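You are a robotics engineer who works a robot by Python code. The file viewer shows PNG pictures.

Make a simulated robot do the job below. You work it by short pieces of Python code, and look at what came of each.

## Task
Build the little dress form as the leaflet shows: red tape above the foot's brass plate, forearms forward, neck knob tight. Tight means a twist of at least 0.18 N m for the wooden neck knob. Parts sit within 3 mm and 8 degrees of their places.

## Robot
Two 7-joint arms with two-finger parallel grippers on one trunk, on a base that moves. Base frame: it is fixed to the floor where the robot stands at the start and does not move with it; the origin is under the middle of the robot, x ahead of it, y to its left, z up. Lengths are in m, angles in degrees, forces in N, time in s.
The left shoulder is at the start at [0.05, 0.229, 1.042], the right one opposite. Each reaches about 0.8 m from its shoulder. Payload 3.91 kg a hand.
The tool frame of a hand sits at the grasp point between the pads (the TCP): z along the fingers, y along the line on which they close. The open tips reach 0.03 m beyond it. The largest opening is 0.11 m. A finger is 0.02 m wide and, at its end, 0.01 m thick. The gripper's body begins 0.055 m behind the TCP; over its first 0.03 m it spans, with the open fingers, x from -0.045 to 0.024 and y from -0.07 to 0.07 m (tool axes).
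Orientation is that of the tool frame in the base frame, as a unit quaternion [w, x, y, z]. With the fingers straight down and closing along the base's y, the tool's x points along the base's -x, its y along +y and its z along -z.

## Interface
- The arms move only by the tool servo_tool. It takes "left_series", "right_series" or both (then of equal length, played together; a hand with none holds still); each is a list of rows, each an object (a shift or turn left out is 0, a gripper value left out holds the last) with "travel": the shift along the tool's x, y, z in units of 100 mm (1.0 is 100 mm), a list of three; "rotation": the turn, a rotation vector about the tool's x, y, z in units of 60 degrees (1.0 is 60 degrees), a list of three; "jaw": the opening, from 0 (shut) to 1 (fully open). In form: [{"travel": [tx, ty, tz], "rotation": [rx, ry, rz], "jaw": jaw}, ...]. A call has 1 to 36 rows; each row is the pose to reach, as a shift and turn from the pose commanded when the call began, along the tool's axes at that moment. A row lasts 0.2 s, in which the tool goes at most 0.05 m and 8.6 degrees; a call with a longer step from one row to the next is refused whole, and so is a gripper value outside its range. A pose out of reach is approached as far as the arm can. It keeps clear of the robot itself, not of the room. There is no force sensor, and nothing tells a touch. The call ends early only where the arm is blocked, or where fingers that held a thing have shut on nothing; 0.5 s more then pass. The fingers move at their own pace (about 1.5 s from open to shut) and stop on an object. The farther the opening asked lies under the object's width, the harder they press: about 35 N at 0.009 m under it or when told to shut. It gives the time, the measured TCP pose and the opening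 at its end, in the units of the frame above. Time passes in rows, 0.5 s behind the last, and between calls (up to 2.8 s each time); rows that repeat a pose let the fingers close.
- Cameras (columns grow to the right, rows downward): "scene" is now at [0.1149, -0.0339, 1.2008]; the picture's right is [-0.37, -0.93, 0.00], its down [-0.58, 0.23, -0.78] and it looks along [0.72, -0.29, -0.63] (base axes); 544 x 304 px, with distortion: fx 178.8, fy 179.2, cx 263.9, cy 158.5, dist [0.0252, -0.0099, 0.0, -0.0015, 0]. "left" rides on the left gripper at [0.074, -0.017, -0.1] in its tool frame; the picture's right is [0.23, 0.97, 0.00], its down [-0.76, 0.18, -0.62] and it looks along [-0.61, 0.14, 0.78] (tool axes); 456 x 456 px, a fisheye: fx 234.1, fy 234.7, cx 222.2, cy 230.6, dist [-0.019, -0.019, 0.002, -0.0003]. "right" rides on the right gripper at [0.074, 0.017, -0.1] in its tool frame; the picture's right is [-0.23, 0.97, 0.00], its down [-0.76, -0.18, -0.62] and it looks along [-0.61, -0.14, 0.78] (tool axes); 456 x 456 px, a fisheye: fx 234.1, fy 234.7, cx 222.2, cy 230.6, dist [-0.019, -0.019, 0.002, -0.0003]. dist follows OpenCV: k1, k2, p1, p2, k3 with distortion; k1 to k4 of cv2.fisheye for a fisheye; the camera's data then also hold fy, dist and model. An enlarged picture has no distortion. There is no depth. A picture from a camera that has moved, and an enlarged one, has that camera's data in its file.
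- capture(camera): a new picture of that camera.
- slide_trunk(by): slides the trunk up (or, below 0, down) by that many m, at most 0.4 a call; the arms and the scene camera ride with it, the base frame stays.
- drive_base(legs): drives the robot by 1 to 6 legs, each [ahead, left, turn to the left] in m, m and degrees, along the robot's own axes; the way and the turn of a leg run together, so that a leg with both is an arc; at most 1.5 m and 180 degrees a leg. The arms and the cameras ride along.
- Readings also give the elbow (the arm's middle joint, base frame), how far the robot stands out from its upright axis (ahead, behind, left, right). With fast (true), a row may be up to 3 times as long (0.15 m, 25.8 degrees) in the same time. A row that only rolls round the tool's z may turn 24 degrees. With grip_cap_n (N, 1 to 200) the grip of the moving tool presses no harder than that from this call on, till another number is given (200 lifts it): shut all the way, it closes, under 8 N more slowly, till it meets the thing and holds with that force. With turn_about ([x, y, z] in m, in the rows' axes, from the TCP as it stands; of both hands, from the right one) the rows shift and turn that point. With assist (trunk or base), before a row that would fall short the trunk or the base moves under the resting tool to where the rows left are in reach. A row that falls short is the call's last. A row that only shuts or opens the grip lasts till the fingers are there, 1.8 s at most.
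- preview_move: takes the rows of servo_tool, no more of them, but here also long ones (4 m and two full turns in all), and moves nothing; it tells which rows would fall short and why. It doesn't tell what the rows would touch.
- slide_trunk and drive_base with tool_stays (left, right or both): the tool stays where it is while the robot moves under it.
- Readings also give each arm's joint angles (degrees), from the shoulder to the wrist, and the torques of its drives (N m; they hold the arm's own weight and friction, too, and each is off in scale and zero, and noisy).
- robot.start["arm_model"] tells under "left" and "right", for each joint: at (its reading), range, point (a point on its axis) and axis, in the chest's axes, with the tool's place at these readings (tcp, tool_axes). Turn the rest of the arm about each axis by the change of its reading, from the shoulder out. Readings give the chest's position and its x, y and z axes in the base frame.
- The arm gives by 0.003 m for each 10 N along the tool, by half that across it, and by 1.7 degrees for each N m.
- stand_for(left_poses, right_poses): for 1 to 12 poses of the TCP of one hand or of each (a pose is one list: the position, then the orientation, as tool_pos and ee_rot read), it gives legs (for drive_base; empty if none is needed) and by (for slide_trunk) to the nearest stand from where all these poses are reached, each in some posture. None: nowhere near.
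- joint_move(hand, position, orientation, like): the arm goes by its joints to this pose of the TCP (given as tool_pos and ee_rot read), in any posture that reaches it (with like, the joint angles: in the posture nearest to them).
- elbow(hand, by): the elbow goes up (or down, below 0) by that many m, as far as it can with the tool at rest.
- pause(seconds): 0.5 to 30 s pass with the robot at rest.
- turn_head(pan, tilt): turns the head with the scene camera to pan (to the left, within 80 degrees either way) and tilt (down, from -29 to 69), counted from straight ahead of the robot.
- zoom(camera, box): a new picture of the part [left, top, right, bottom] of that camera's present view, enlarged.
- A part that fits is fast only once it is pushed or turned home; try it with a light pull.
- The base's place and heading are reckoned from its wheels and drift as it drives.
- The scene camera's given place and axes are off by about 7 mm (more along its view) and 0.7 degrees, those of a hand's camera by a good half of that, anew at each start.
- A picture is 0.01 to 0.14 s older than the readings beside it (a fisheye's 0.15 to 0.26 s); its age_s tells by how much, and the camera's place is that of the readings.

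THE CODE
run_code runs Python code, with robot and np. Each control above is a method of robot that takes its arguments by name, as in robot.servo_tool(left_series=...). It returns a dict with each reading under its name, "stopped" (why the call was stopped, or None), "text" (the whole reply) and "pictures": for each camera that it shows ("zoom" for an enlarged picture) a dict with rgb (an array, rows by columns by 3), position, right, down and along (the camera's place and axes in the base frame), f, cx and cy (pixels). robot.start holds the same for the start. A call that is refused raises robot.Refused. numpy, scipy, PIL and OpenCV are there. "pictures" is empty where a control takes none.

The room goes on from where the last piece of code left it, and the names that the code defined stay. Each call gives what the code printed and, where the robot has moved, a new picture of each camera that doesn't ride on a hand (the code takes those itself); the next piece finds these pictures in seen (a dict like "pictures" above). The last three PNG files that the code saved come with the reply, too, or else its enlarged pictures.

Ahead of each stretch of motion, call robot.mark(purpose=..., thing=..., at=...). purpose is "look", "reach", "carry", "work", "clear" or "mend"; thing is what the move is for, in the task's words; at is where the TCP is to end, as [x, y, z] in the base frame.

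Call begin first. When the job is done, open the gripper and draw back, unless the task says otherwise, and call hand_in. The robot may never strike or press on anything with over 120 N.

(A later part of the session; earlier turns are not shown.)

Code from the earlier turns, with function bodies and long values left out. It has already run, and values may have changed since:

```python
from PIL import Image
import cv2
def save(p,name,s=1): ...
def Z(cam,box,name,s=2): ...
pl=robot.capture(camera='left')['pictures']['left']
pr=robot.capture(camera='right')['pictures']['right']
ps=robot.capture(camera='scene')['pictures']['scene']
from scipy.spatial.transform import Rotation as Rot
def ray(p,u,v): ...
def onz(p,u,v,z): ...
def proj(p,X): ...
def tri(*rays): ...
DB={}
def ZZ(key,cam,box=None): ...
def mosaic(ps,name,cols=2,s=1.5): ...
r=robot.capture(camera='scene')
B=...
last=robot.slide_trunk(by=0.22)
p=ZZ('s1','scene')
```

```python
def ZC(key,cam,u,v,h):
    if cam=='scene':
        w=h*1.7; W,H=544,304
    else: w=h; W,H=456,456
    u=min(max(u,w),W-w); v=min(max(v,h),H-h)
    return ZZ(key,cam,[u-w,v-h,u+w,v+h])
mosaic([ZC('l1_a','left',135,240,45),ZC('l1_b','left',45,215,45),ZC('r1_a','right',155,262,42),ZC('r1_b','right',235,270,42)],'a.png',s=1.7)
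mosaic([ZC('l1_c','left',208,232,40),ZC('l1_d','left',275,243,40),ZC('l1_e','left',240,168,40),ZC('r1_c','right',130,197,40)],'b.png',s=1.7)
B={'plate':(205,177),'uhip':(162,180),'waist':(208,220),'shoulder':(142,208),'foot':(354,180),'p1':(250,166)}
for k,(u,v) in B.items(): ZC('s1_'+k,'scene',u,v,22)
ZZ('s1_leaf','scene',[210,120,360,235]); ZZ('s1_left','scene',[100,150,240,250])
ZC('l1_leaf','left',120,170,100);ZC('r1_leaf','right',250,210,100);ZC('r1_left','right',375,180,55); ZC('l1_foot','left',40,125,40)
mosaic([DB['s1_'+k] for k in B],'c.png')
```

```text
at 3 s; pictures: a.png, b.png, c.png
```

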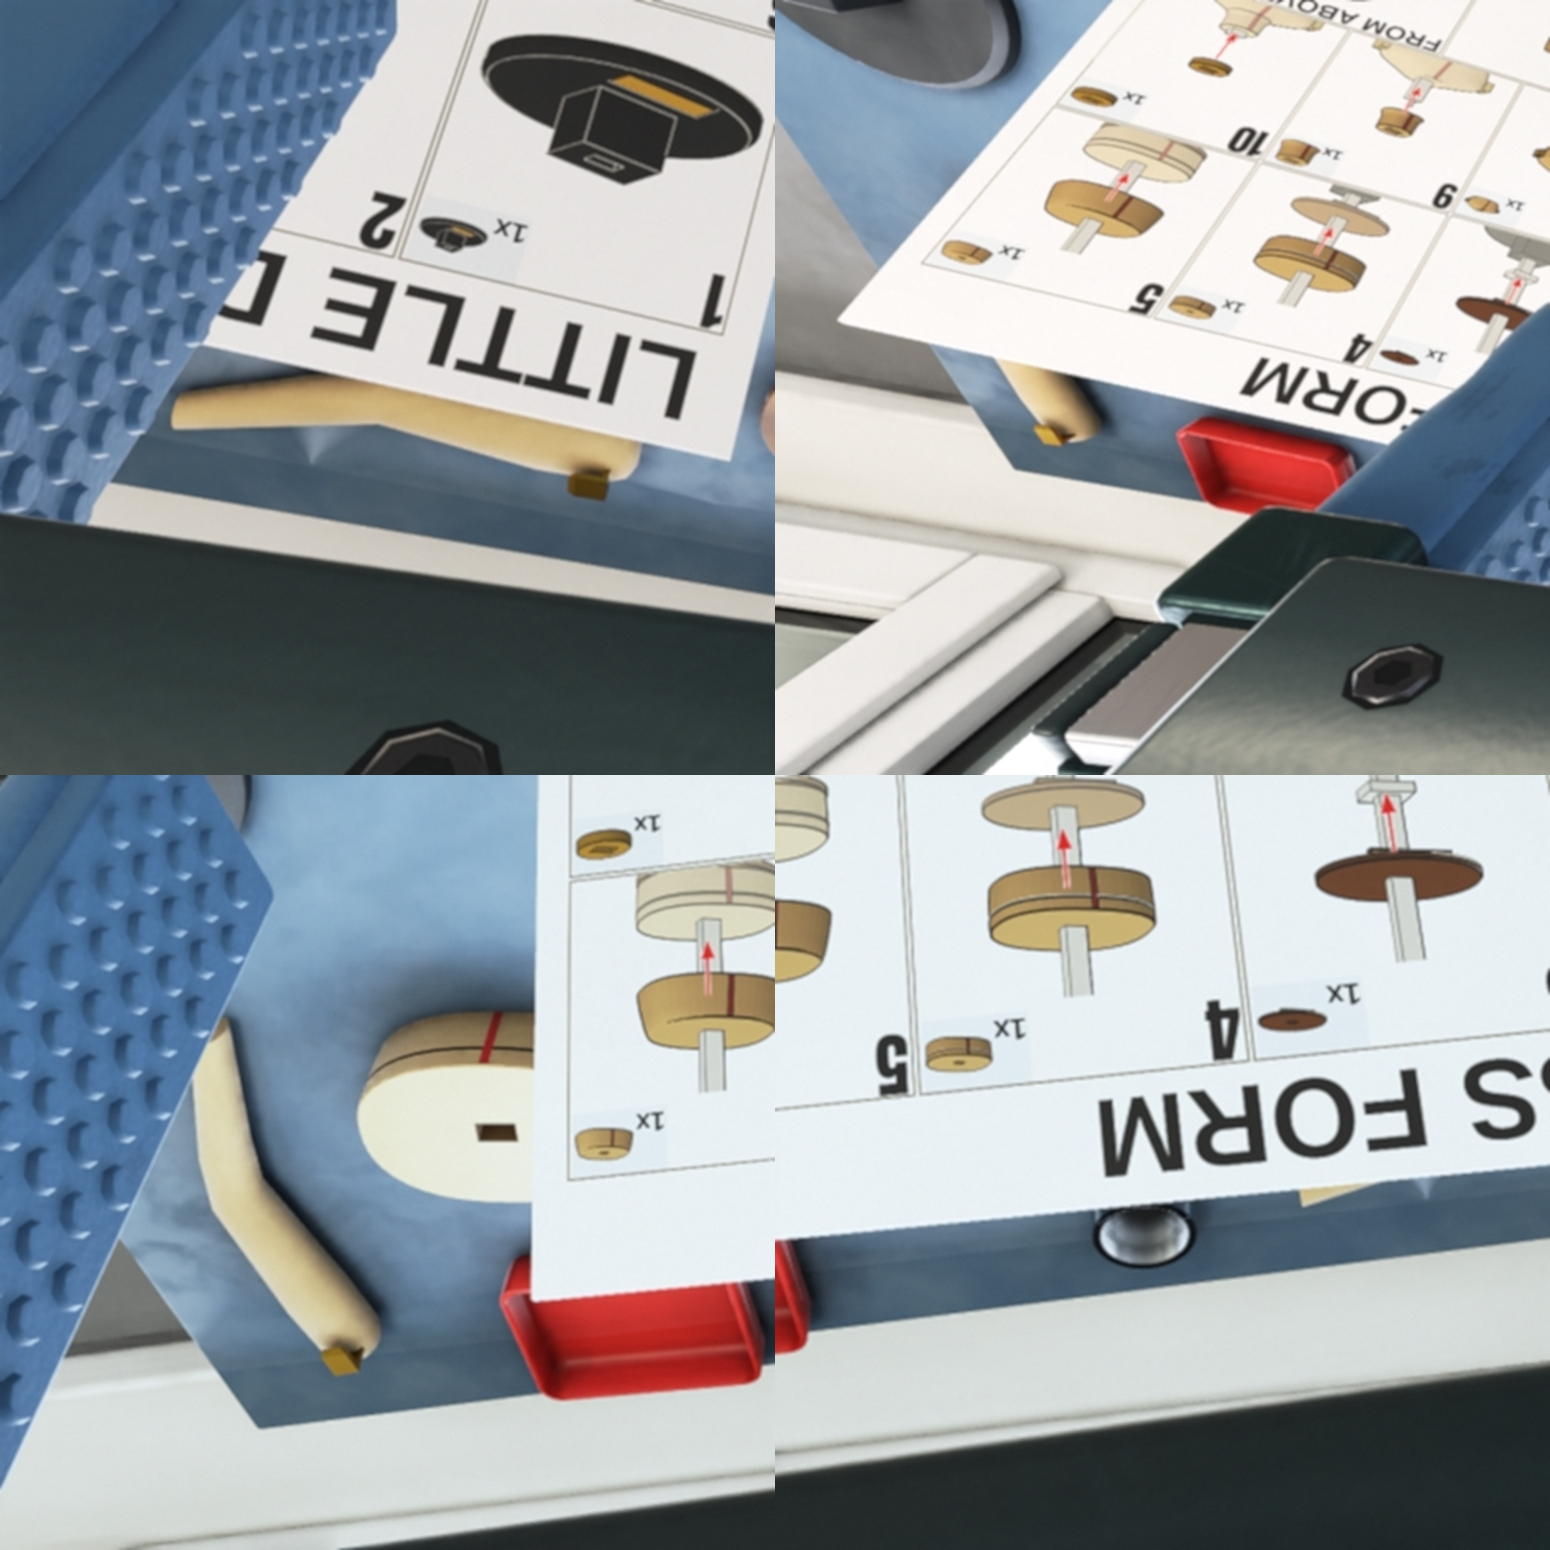

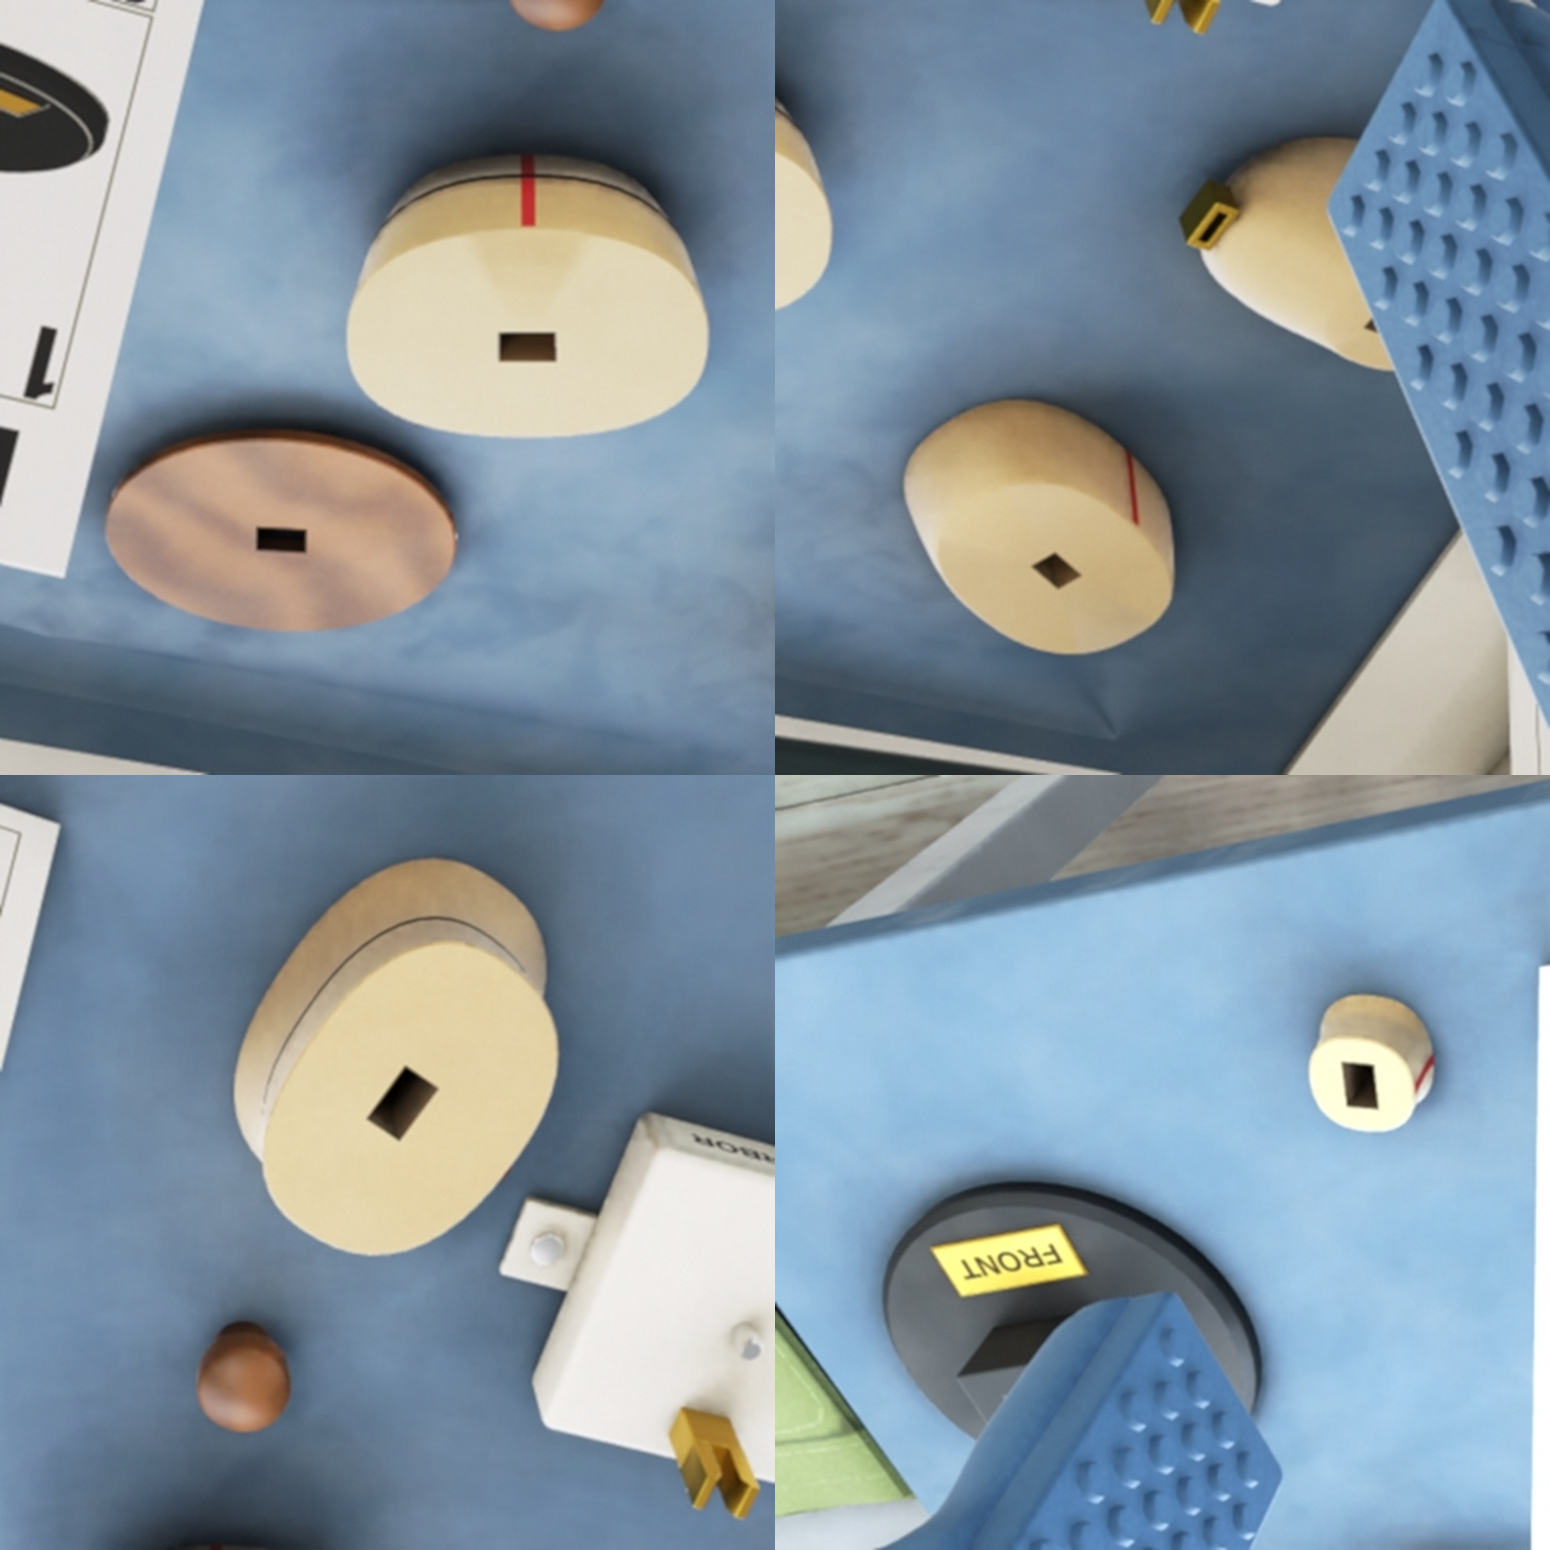

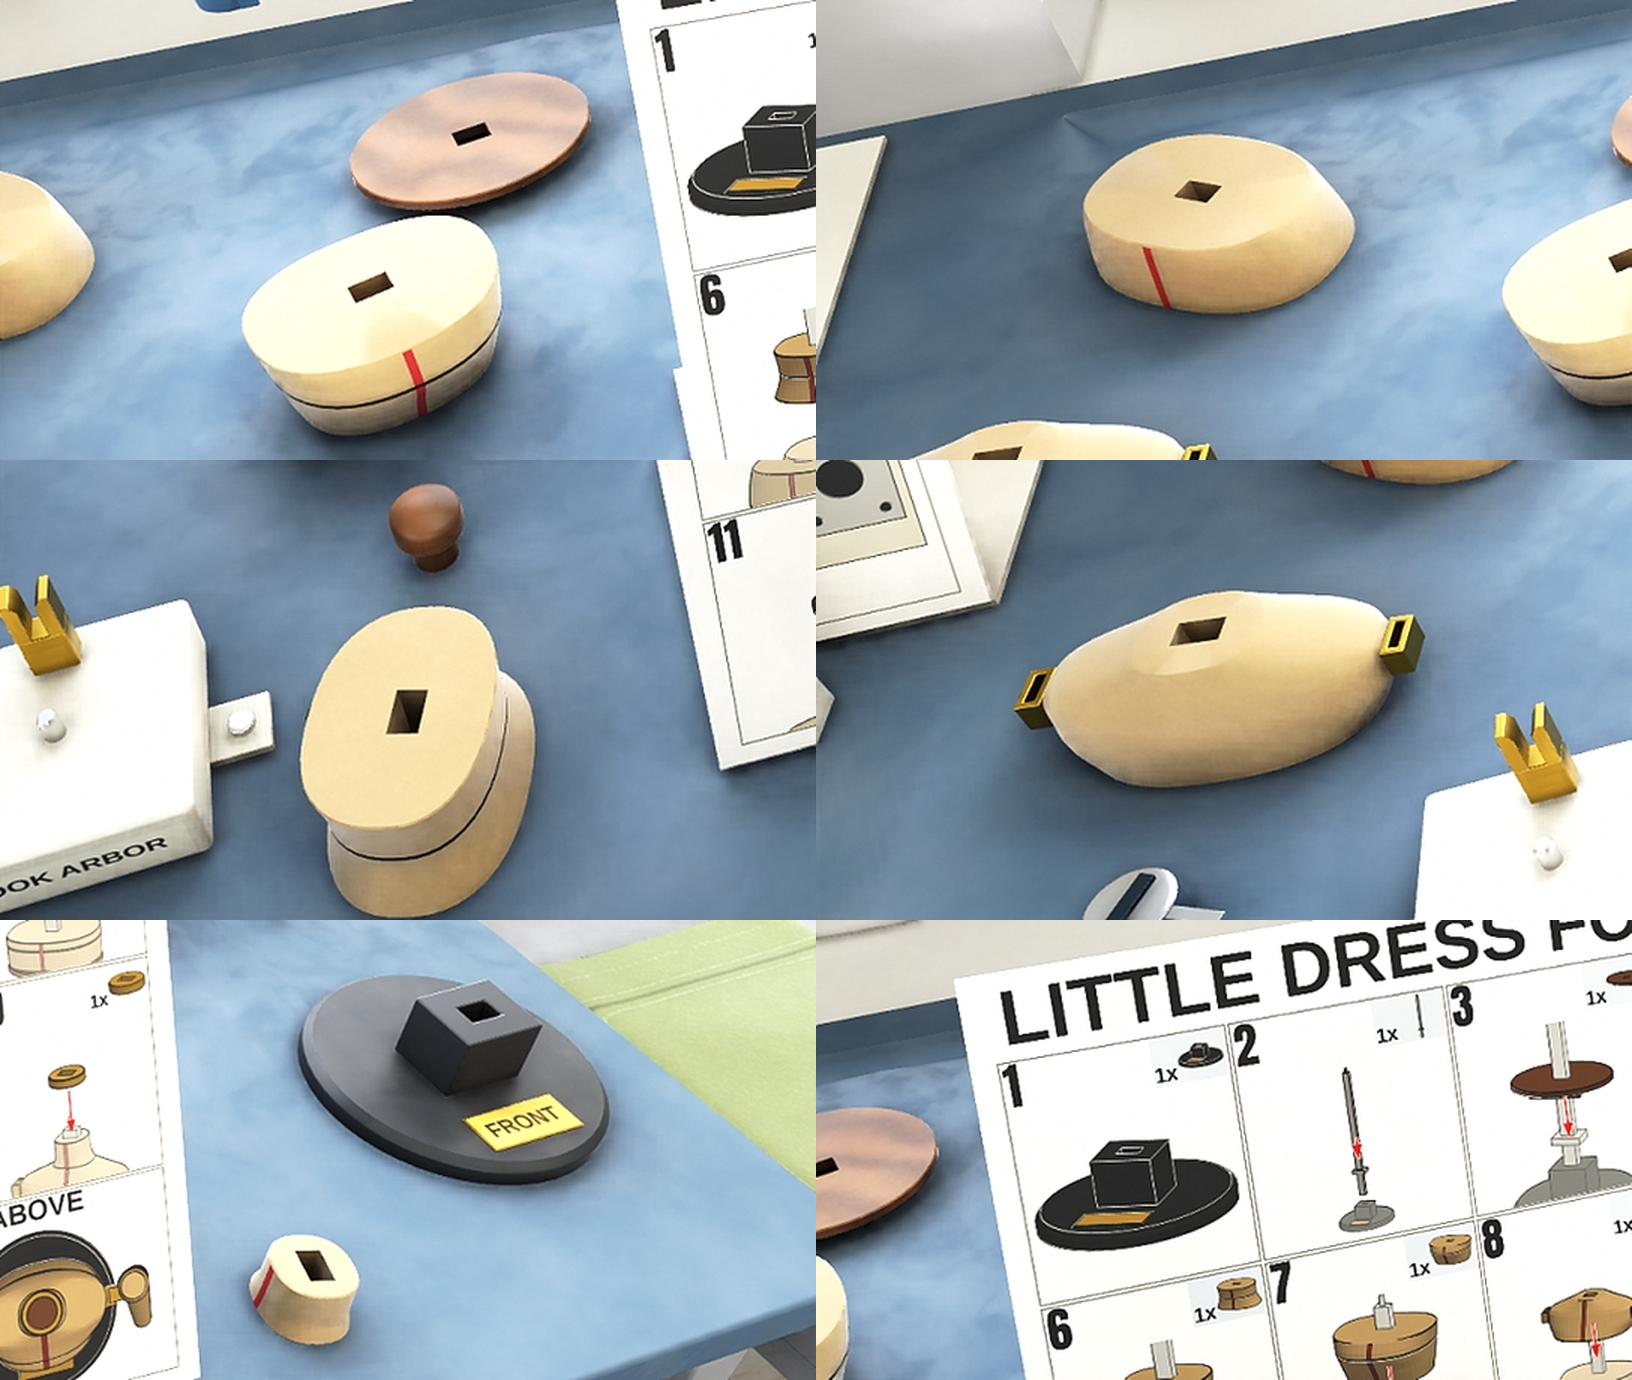

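```python
for a,b in (('l0','l1'),('r0','r1'),('s0','s1')): print(DB[a]['position'],DB[b]['position'],DB[a]['along'],DB[b]['along'])
def q2R(q): return Rot.from_quat([q[1],q[2],q[3],q[0]]).as_matrix()
def R2q(R): x,y,z,w=Rot.from_matrix(R).as_quat(); return [w,x,y,z]
def Rz(a): return Rot.from_euler('z',a,degrees=True).as_matrix()
def Ry(a): return Rot.from_euler('y',a,degrees=True).as_matrix()
def Rx(a): return Rot.from_euler('x',a,degrees=True).as_matrix()
def mountR(p):
    st=p['st']
    if p['cam']=='scene':
        pan,tilt=st['head pan, tilt']; return Rz(st['robot x, y, heading'][2]+pan)@Ry(tilt)
    return q2R(st[p['cam']+'_ee_rot'])
CAL={c:np.zeros(6) for c in('scene','left','right')}
def C(p,cal=None):
    if isinstance(p,str): p=DB[p]
    e=(cal or CAL)[p['cam']]; M=mountR(p); q=dict(p)
    dR=Rot.from_rotvec(M@e[3:]).as_matrix()
    q['position']=p['position']+M@e[:3]
    for k in('right','down','along'): q[k]=dR@p[k]
    return q
def holec(key,u,v,r=28):
    g=DB[key]['rgb'].astype(float).mean(2); u0,v0=int(u-r),int(v-r); u0=max(u0,0);v0=max(v0,0)
    w=g[v0:int(v+r),u0:int(u+r)]
    bg=np.median(w); m=(w<bg*0.72).astype(np.uint8)
    n,lab,st,cen=cv2.connectedComponentsWithStats(m)
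    l=lab[int(v)-v0,int(u)-u0]
    if l==0: print('miss',key,u,v); return (u,v)
    return (cen[l][0]+u0,cen[l][1]+v0)
OBS=[]
def ob(name,key,U,V,s,ox=0,oy=0,hole=False):
    u,v=(U-ox+0.5)/s-0.5,(V-oy+0.5)/s-0.5
    if hole: u,v=holec(key,u,v,r=40 if hole==2 else 30)
    OBS.append((name,key,u,v))
ob('plate','s0_plate',411,226,1.5,hole=1); ob('uhip','s0_uhip',376,634,1.5,0,460,1); ob('waist','s0_waist',1195,609,1.5,816,460,1)
ob('shoulder','s0_shoulder',373,139,1.5,hole=2); ob('neck','s0_neck',1243,659,1.5,816,460,1)
ob('waist','l0_waist',327,401,1.5,hole=2); ob('waist','r0_waist',958,392,1.5,684,0,1)
ob('plate','s1_plate',471,134,1.5,hole=1); ob('bust','s1_plate',370,287,1.5,hole=1); ob('uhip','s1_uhip',1198,191,1.5,816,0,1)
ob('waist','s1_waist',408,712,1.5,0,460,1); ob('shoulder','s1_shoulder',1198,631,1.5,816,460,1); ob('neck','s1_foot',315,1265,1.5,0,920,1)
ob('plate','l1_c',281,539,1.7,hole=1); ob('bust','l1_c',527,346,1.7,hole=1); ob('uhip','l1_d',1056,570,1.7,775,0,1); ob('waist','l1_e',402,1103,1.7,0,775,1); ob('neck','r1_c',1360,1085,1.7,775,775,1)
for n,a,b,c in (('F1',(436,743),(464,1118),(1087,1273)),('F2',(556,717),(549,1094),(962,1297)),('F3',(604,751),(583,1126),(931,1247)),('F4',(487,778),(498,1151),(1059,1225))):
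    ob(n,'s0_foot',*a,1.5,0,460); ob(n,'s1_foot',*b,1.5,0,920); ob(n,'r1_c',*c,1.7,775,775)
ob('LTL','s1_p1',956,979,1.5,816,920); ob('LTL','l1_a',731,460,1.7); ob('LTL','l1_c',64,577,1.7)
ob('LTR','l1_b',838,322,1.7,775,0); ob('LTR','r1_a',532,1300,1.7,0,775)
ob('TBR','l1_b',1015,469,1.7,775,0); ob('TBR','r1_a',259,1428,1.7,0,775)
ob('LBL','s1_waist',722,767,1.5,0,460); ob('LBL','l1_e',60,824,1.7,0,775)
ob('bolt','s1_waist',240,721,1.5,0,460); ob('bolt','l1_e',547,1249,1.7,0,775); ob('bolt','l0_waist',501,520,1.5); ob('bolt','s0_waist',967,661,1.5,816,460)
ob('socket','s0_foot',457,603,1.5,0,460); ob('socket','s1_foot',481,1010,1.5,0,920)
from scipy.optimize import least_squares
def bundle(OBS,verbose=True):
    names=sorted({o[0] for o in OBS}); cams=['scene','left','right']
    X0=[tri(*[ray(C(k),u,v) for n,k,u,v in OBS if n==nm])[0] for nm in names]
    sig={'scene':[.006,.004,.004,.007,.007,.007],'left':[.0025]*3+[.004]*3,'right':[.0025]*3+[.004]*3}
    def res(x):
        cal={c:x[6*i:6*i+6] for i,c in enumerate(cams)}; P=dict(zip(names,x[18:].reshape(-1,3))); r=[]; cache={}
        for n,k,u,v in OBS:
            if k not in cache: cache[k]=C(k,cal)
            o,d=ray(cache[k],u,v); w=P[n]-o
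            r+=list(np.cross(w,d)/np.hypot(0.0002,0.0006*np.linalg.norm(w)))
        for c in cams: r+=list(cal[c]/sig[c])
        return np.array(r)
    s=least_squares(res,np.concatenate([CAL[c] for c in cams]+X0),x_scale=0.001)
    for i,c in enumerate(cams): CAL[c]=s.x[6*i:6*i+6]
    sd=np.sqrt(np.diag(np.linalg.inv(s.jac.T@s.jac)))
    P=dict(zip(names,s.x[18:].reshape(-1,3)))
    if verbose:
        for i,c in enumerate(cams): print(c,CAL[c],sd[6*i:6*i+6])
        rr=np.linalg.norm(s.fun[:-18].reshape(-1,3),axis=1); print('rms',rr.mean(),[(o[:2],round(e,1)) for o,e in zip(OBS,rr) if e>2])
        for n in names: print(n,P[n])
    return P
P=bundle(OBS)
```

```text
[ 0.3375 -0.0787  1.1252] [ 0.3387 -0.0786  1.3432] [ 0.6065  0.1424 -0.7822] [ 0.6061  0.1429 -0.7824]
[ 0.2416 -0.3173  1.1493] [ 0.2418 -0.3183  1.3697] [ 0.608  -0.1414 -0.7813] [ 0.6065 -0.1406 -0.7826]
[ 0.1149 -0.0339  1.2008] [ 0.115  -0.0339  1.4207] [ 0.7228 -0.287  -0.6287] [ 0.7227 -0.287  -0.6288]
scene [-0.0098 -0.003  -0.001  -0.0049  0.0013 -0.007 ] [0.002  0.002  0.0019 0.0018 0.0016 0.0023]
left [-0.     -0.0012 -0.0033 -0.0064  0.0018  0.002 ] [0.0018 0.0018 0.0017 0.0013 0.0016 0.0028]
right [-0.0018  0.0018  0.0041 -0.0052  0.003  -0.0016] [0.0019 0.002  0.0017 0.0023 0.0026 0.0028]
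rms 0.4320094169990608 []
F1 [ 0.5162 -0.7101  0.8005]
F2 [ 0.514  -0.7616  0.8008]
F3 [ 0.4928 -0.7614  0.7993]
F4 [ 0.4951 -0.7103  0.7992]
LBL [ 0.4805 -0.0839  0.7932]
LTL [ 0.6349 -0.0971  1.0486]
LTR [ 0.5956 -0.5161  1.0516]
TBR [ 0.9623 -0.8648  0.7814]
bolt [0.5634 0.0766 0.7931]
bust [0.7253 0.0138 0.8339]
neck [ 0.4631 -0.5715  0.8123]
plate [ 0.8489 -0.0421  0.8003]
shoulder [0.705  0.2531 0.8336]
socket [ 0.5508 -0.7413  0.8305]
uhip [0.8513 0.192  0.8214]
waist [0.5169 0.0154 0.8335]
at 3 s; pictures: none, as the robot has not moved
```

```python
mosaic([ZZ('t1','left',[185,0,345,70]),ZZ('t2','right',[220,0,360,70]),ZZ('t3','right',[50,90,190,200]),ZZ('t4','left',[300,40,440,200])],'a.png',s=1.6)
TZ=0.782
s1=C('s1')
for u,v in ((1004,481),(600,627),(200,752),(822,331),(330,425)): print(onz(s1,u/2.5,v/2.5,TZ))
for u,v in ((856,645),(906,665),(1243,493)): print('leg',onz(s1,u/2.5,v/2.5,0))
print('grey',tri(ray(s1,1032/2.5,535/2.5),ray(C('s0'),1113/2.5,452/2.5)))
print('window',tri(ray(s1,395/2.5,361/2.5),ray(C('s0'),357/2.5,278/2.5)))
print('leaf2',tri(ray(s1,302/2.5,499/2.5),ray(C('s0'),216/2.5,402/2.5)))
```

```text
[ 0.3791 -0.8375  0.782 ]
[ 0.3994 -0.0674  0.782 ]
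[0.4353 0.3911 0.782 ]
[ 0.9461 -0.8642  0.782 ]
[1.0017 0.3394 0.782 ]
leg [ 0.4234 -0.8086  0.    ]
leg [ 0.3269 -0.9067  0.    ]
leg [ 0.3122 -2.6604  0.    ]
grey (array([ 0.2956, -0.8471,  0.7186]), [np.float64(0.0024650319652435504), np.float64(0.002465031965243584)])
window (array([1.2157, 0.2307, 0.7779]), [np.float64(0.000863101776696743), np.float64(0.0008631017766967734)])
leaf2 (array([0.781 , 0.3471, 0.8008]), [np.float64(0.004390563840496414), np.float64(0.004390563840496263)])
at 3 s; pictures: a.png
```

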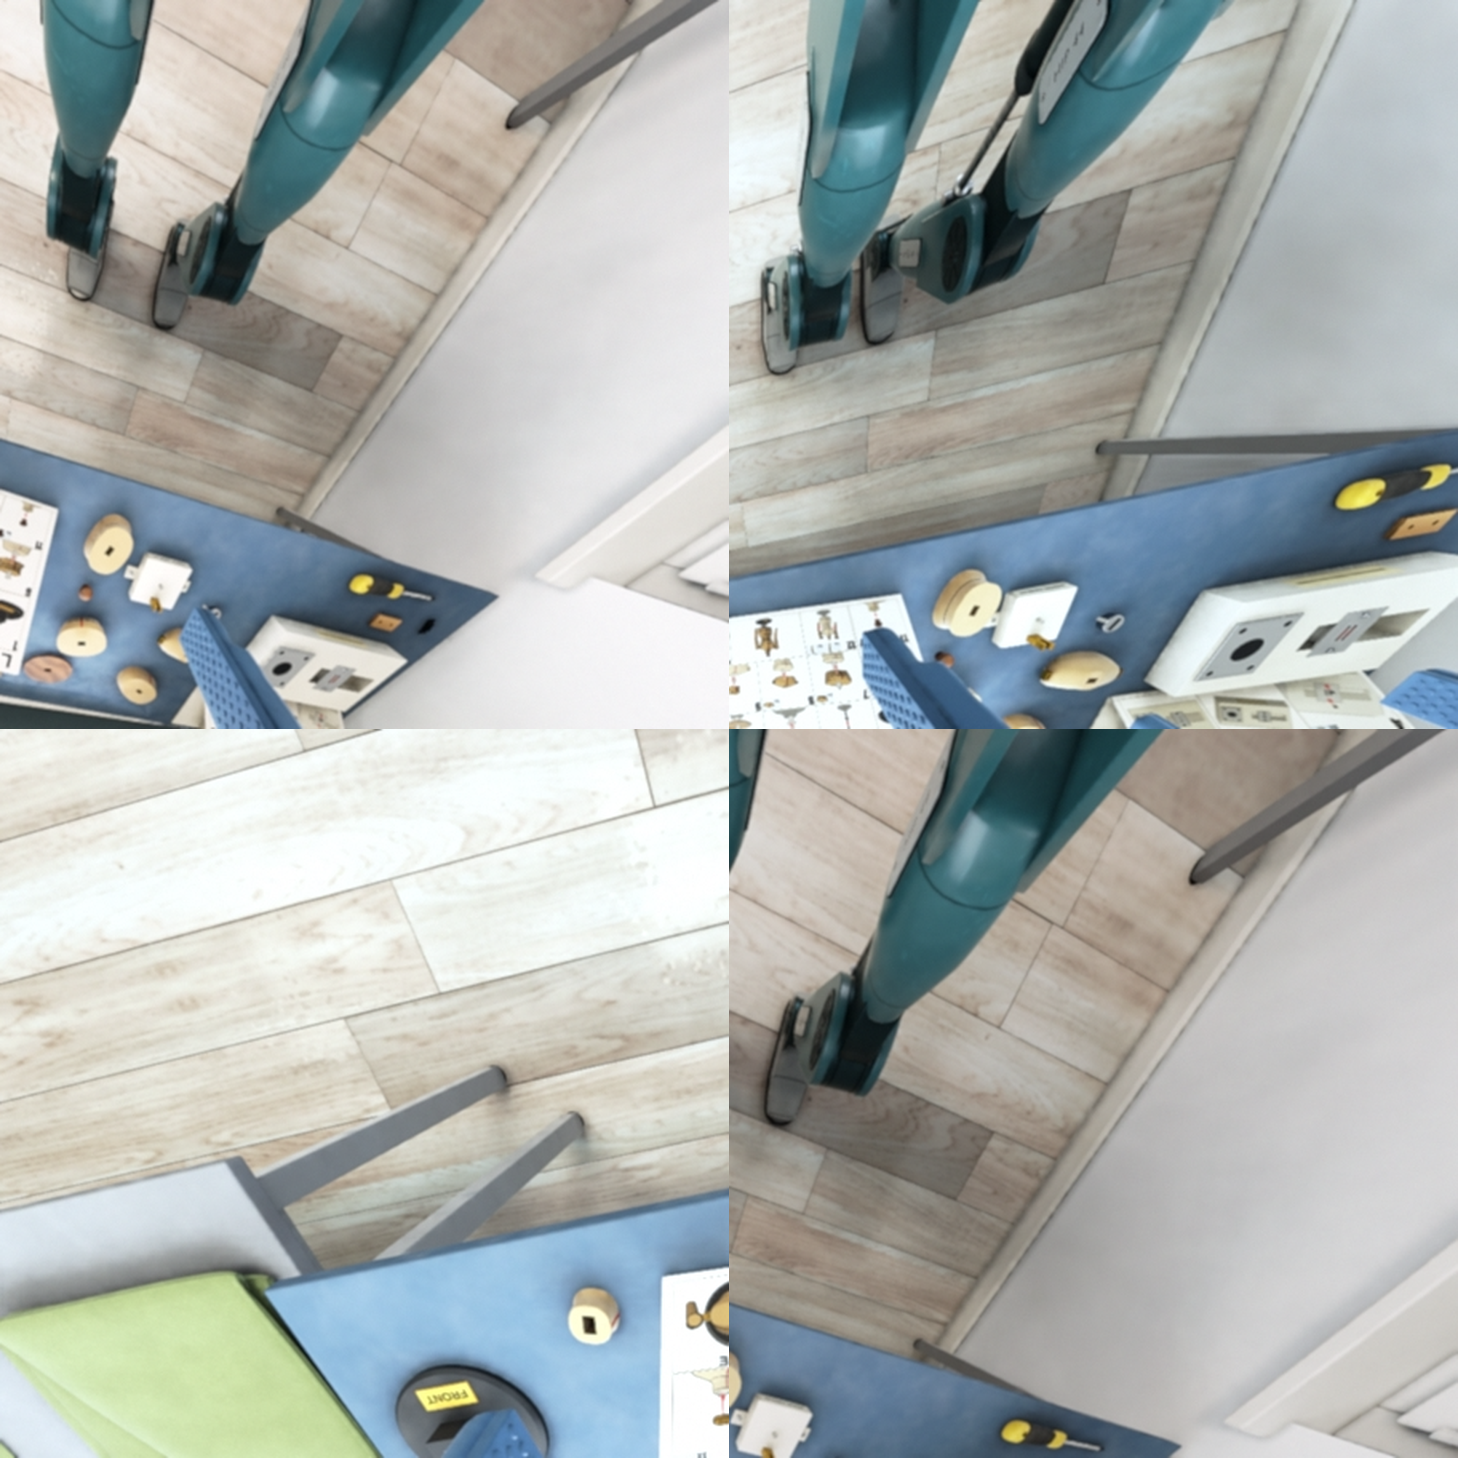

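```python
print('kneeR low',tri(ray(C('l0'),415/2,62/2),ray(C('r0'),548/2,112/2)))
print('kneeL low',tri(ray(C('l0'),625/2,118/2),ray(C('r0'),722/2,112/2)))
print('kneeR hi',tri(ray(C('t1'),78/1.6,245/1.6),ray(C('t2'),(818-729)/1.6,343/1.6)))
print('toe',tri(ray(C('t1'),83/1.6,299/1.6),ray(C('t2'),(782-729)/1.6,374/1.6)))
print('thigh',tri(ray(C('t1'),312/1.6,367/1.6),ray(C('t2'),(1080-729)/1.6,118/1.6)))
AM=robot.start['arm_model']
def rod(a,t):
    K=np.array([[0,-a[2],a[1]],[a[2],0,-a[0]],[-a[1],a[0],0]]); return np.eye(3)+np.sin(t)*K+(1-np.cos(t))*K@K
ARM={h:dict(at=np.array(m['at']),rng=np.array(m['range']),pt=np.array(m['point']),ax=np.array(m['axis'])/np.linalg.norm(m['axis'],axis=1)[:,None],tcp=np.array(m['tcp']),R=np.array(m['tool_axes']).T) for h,m in AM.items()}
def fk(h,q,full=False):
    m=ARM[h]; R=np.eye(3); t=np.zeros(3); pts=[];axs=[]
    for i in range(7):
        pts.append(R@m['pt'][i]+t); axs.append(R@m['ax'][i])
        Ri=rod(m['ax'][i],np.radians(q[i]-m['at'][i])); t=t+R@(m['pt'][i]-Ri@m['pt'][i]); R=R@Ri
    p=R@m['tcp']+t; Rt=R@m['R']
    return (p,Rt,np.array(pts),np.array(axs)) if full else (p,Rt)
def ik(h,p,R,q0,it=60,center=0.3):
    m=ARM[h]; q=np.array(q0,float); mid=m['rng'].mean(1); half=(m['rng'][:,1]-m['rng'][:,0])/2
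    for k in range(it):
        pp,RR,pts,axs=fk(h,q,True)
        e=np.concatenate([p-pp,0.3*Rot.from_matrix(R@RR.T).as_rotvec()])
        J=np.vstack([np.cross(axs,pp-pts).T,0.3*axs.T])
        Ji=J.T@np.linalg.inv(J@J.T+1e-4*np.eye(6))
        dq=np.degrees(Ji@e)
        if k<it-8: dq+=(np.eye(7)-Ji@J)@(-center*20*((q-mid)/half)**5)
        mx=np.abs(dq).max()
        if mx>15: dq*=15/mx
        q=np.clip(q+dq,m['rng'][:,0]+1,m['rng'][:,1]-1)
        if mx<0.02: break
    pp,RR=fk(h,q)
    err=np.linalg.norm(p-pp)+0.3*np.linalg.norm(Rot.from_matrix(R@RR.T).as_rotvec())
    return q,err,np.min(np.minimum(q-m['rng'][:,0],m['rng'][:,1]-q))
for h in('left','right'):
    print(fk(h,last[h+'_joint angles'])[0]+[0,0,1.262],last[h+'_tool_pos'])
    print(fk(h,[0,0,0,2,0,0,0],True))
```

```text
kneeR low (array([ 0.2063, -0.1479,  0.4199]), [np.float64(0.0013102939705780957), np.float64(0.0013102939705781098)])
kneeL low (array([0.2003, 0.1668, 0.4137]), [np.float64(0.0038123053387969868), np.float64(0.0038123053387970067)])
kneeR hi (array([ 0.1219, -0.1311,  0.4853]), [np.float64(0.0023235732668511204), np.float64(0.0023235732668511404)])
toe (array([ 0.0853, -0.1259, -0.0492]), [np.float64(0.004763174827860967), np.float64(0.004763174827861053)])
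thigh (array([0.1321, 0.1809, 0.7083]), [np.float64(0.1097983336095223), np.float64(0.10979833360952221)])
[ 0.4119 -0.0612  1.2444] [0.412, -0.0625, 1.2432]
(array([ 0.067 ,  0.2291, -0.8004]), array([[-0.9994,  0.    ,  0.0347],
       [ 0.    ,  1.    ,  0.    ],
       [-0.0347,  0.    , -0.9994]]), array([[ 0.05  ,  0.1646,  0.    ],
       [ 0.05  ,  0.229 ,  0.    ],
       [ 0.05  ,  0.229 , -0.093 ],
       [ 0.07  ,  0.229 , -0.31  ],
       [ 0.0533,  0.229 , -0.4066],
       [ 0.0604,  0.2291, -0.6105],
       [ 0.0623,  0.2291, -0.6655]]), array([[ 0.    , -1.    ,  0.    ],
       [ 1.    ,  0.    , -0.0001],
       [ 0.0001, -0.    ,  1.    ],
       [ 0.    , -1.    , -0.    ],
       [-0.0348, -0.    ,  0.9994],
       [ 0.    , -1.    , -0.    ],
       [-0.0347, -0.    ,  0.9994]]))
[ 0.3153 -0.3347  1.2702] [0.3153, -0.3357, 1.2702]
(array([ 0.067 , -0.2289, -0.8005]), array([[-0.9994, -0.0001,  0.0348],
       [-0.0001,  1.    , -0.    ],
       [-0.0348, -0.    , -0.9994]]), array([[ 0.05  , -0.1646,  0.    ],
       [ 0.05  , -0.229 ,  0.    ],
       [ 0.05  , -0.229 , -0.093 ],
       [ 0.0699, -0.229 , -0.31  ],
       [ 0.0533, -0.229 , -0.4067],
       [ 0.0604, -0.2289, -0.6106],
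       [ 0.0623, -0.2289, -0.6656]]), array([[ 0.    , -1.    ,  0.    ],
       [-1.    ,  0.    ,  0.0001],
       [-0.0001,  0.0001, -1.    ],
       [-0.    , -1.    , -0.    ],
       [ 0.0348,  0.    , -0.9994],
       [ 0.    , -1.    , -0.    ],
       [ 0.0348, -0.    , -0.9994]]))
at 3 s; pictures: none, as the robot has not moved
```

```python
robot.mark(purpose='reach',thing='pole',at=[0.56,-0.48,1.243])
last=robot.drive_base(legs=[[0.15,-0.42,0]]); print(last['text'])
p=ZZ('s2','scene'); save(p,'a.png',2.5)
mosaic([ZZ('l2','left'),ZZ('r2','right')],'b.png',s=1.8)
```

```text
t: 7.8
left_tool_pos: [0.5587, -0.4735, 1.2456]
left_ee_rot: [-0.001, 0.0, 1.0, -0.001]
left_grip_width: 0.1099
left_joint angles: [103.8, 1.4, -74.9, 79.3, -78.7, 107.4, -98.6]
left_joint torques: [8.32, 2.91, 6.48, -2.73, -0.3, 0.03, 0.04]
left_elbow: [0.4965, -0.192, 1.3398]
right_tool_pos: [0.4622, -0.7482, 1.2709]
right_ee_rot: [0.0, 0.0, 1.0, -0.001]
right_grip_width: 0.1098
right_joint angles: [-0.6, 117.1, 26.5, 118.2, -53.9, 97.3, -142.8]
right_joint torques: [3.53, 8.01, 3.34, -3.75, 0.03, -0.02, -0.06]
right_elbow: [0.2156, -0.9138, 1.4107]
trunk travel left (down, up): [-0.482, 0.021]
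robot x, y, heading: [0.1438, -0.4082, -0.0]
stands out: [0.457, 0.295, 0.295, 0.575]
chest position: [0.1473, -0.4127, 1.2612]
chest axes: [[1.0, -0.0006, 0.0], [0.0006, 1.0, 0.0003], [0.0, -0.0003, 1.0]]
head pan, tilt: [-21.7, 39.0]
at 8 s; pictures: scene, a.png, b.png
```

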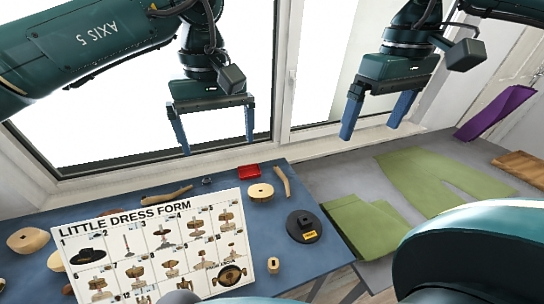

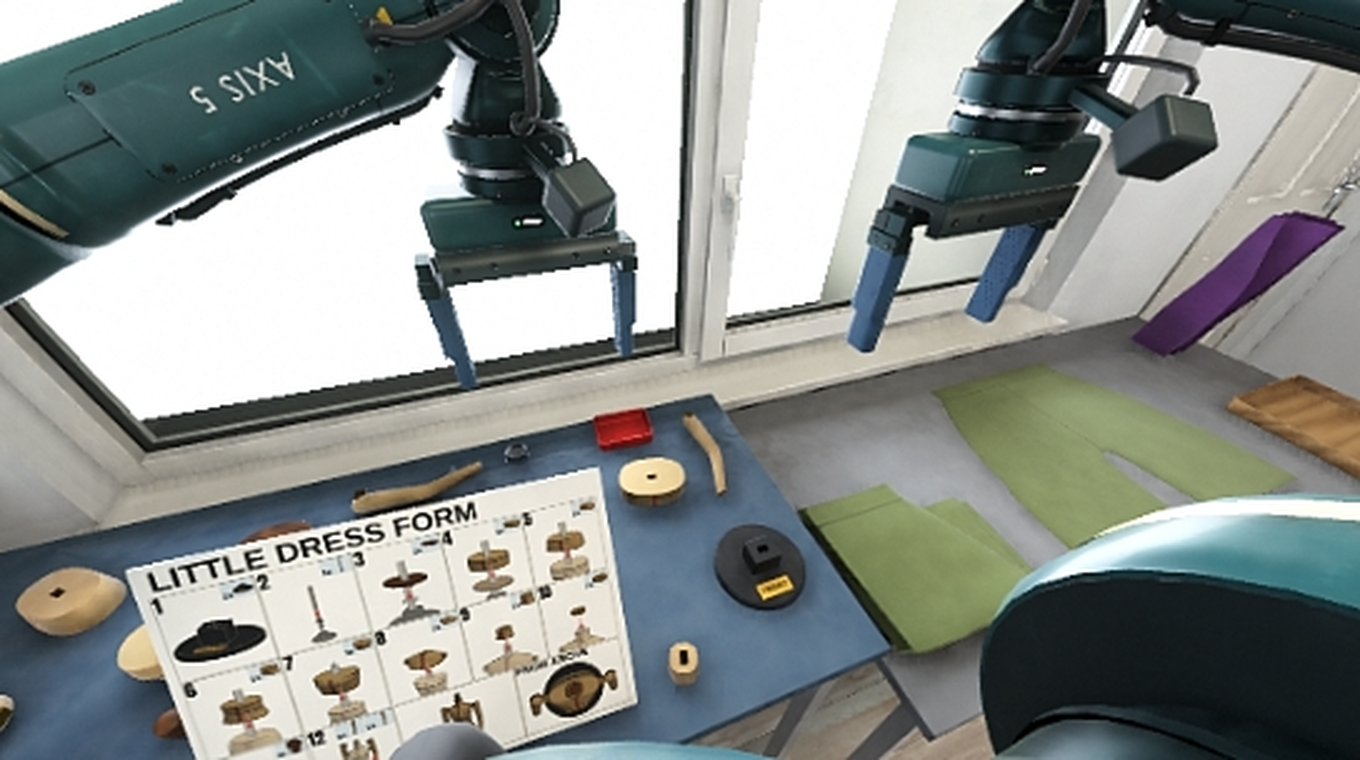

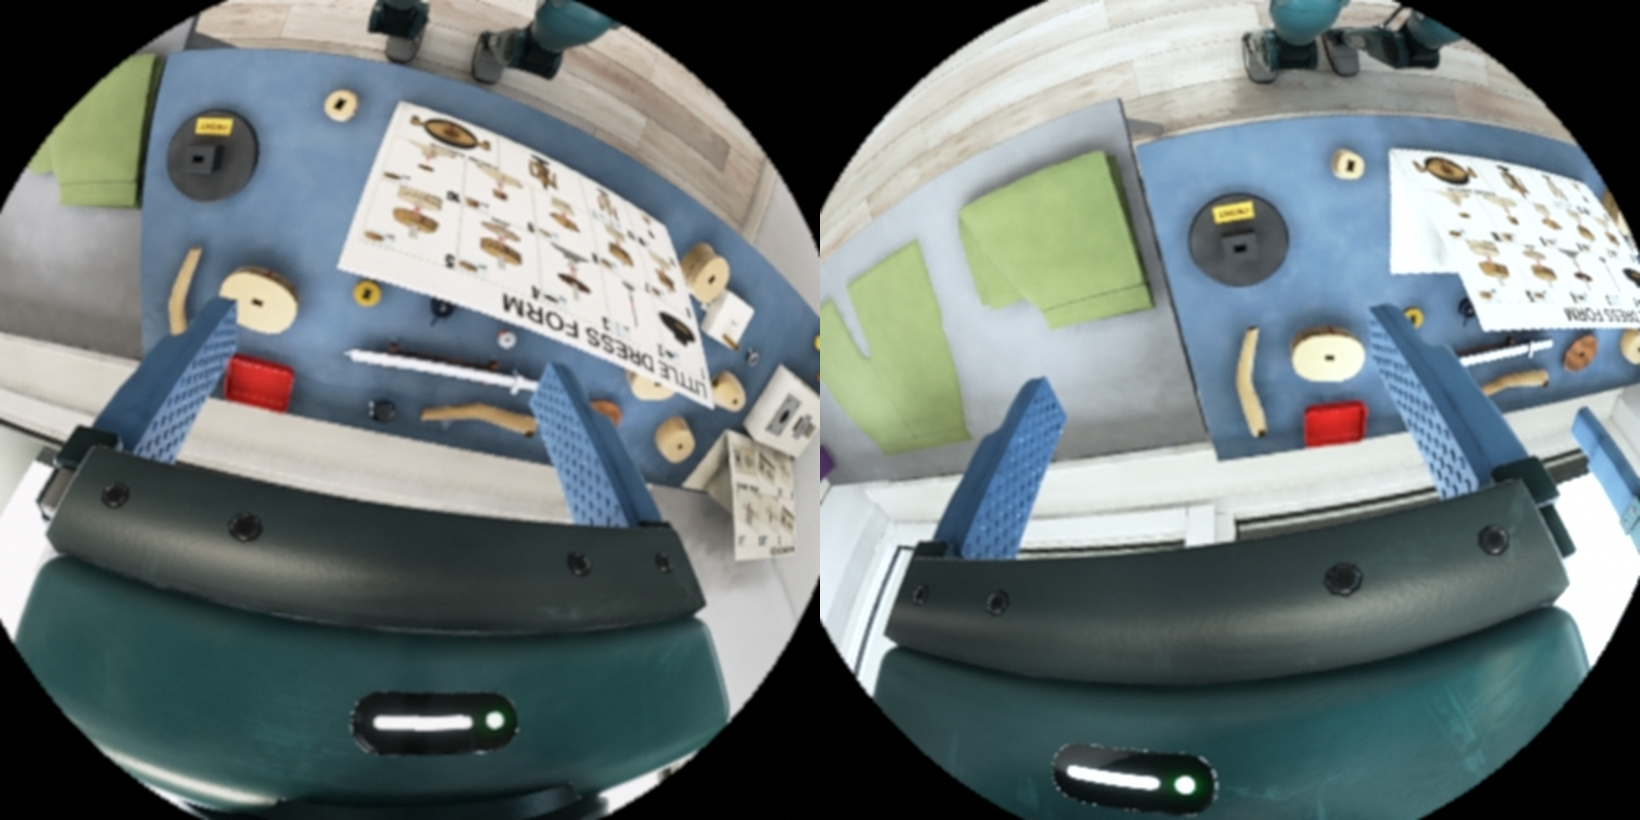

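```python
mosaic([ZC('l2_a','left',218,185,40),ZC('l2_b','left',272,208,42),ZC('r2_a','right',382,197,40),ZC('r2_b','right',345,135,55)],'a.png',s=1.7)
mosaic([ZC('l2_foot','left',116,87,35),ZC('r2_foot','right',233,135,38),ZC('l2_hip','left',128,165,42),ZC('r2_hip','right',264,208,44)],'b.png',s=1.7)
mosaic([ZC('s2_foot','scene',303,226,20),ZC('s2_hip','scene',270,185,22),ZC('s2_arm','scene',168,195,18),ZC('s2_neck','scene',268,267,18)],'c.png')
ZC('l2_neck','left',200,62,38);ZC('r2_neck','right',300,95,38);
```

```text
at 8 s; pictures: a.png, b.png, c.png
```

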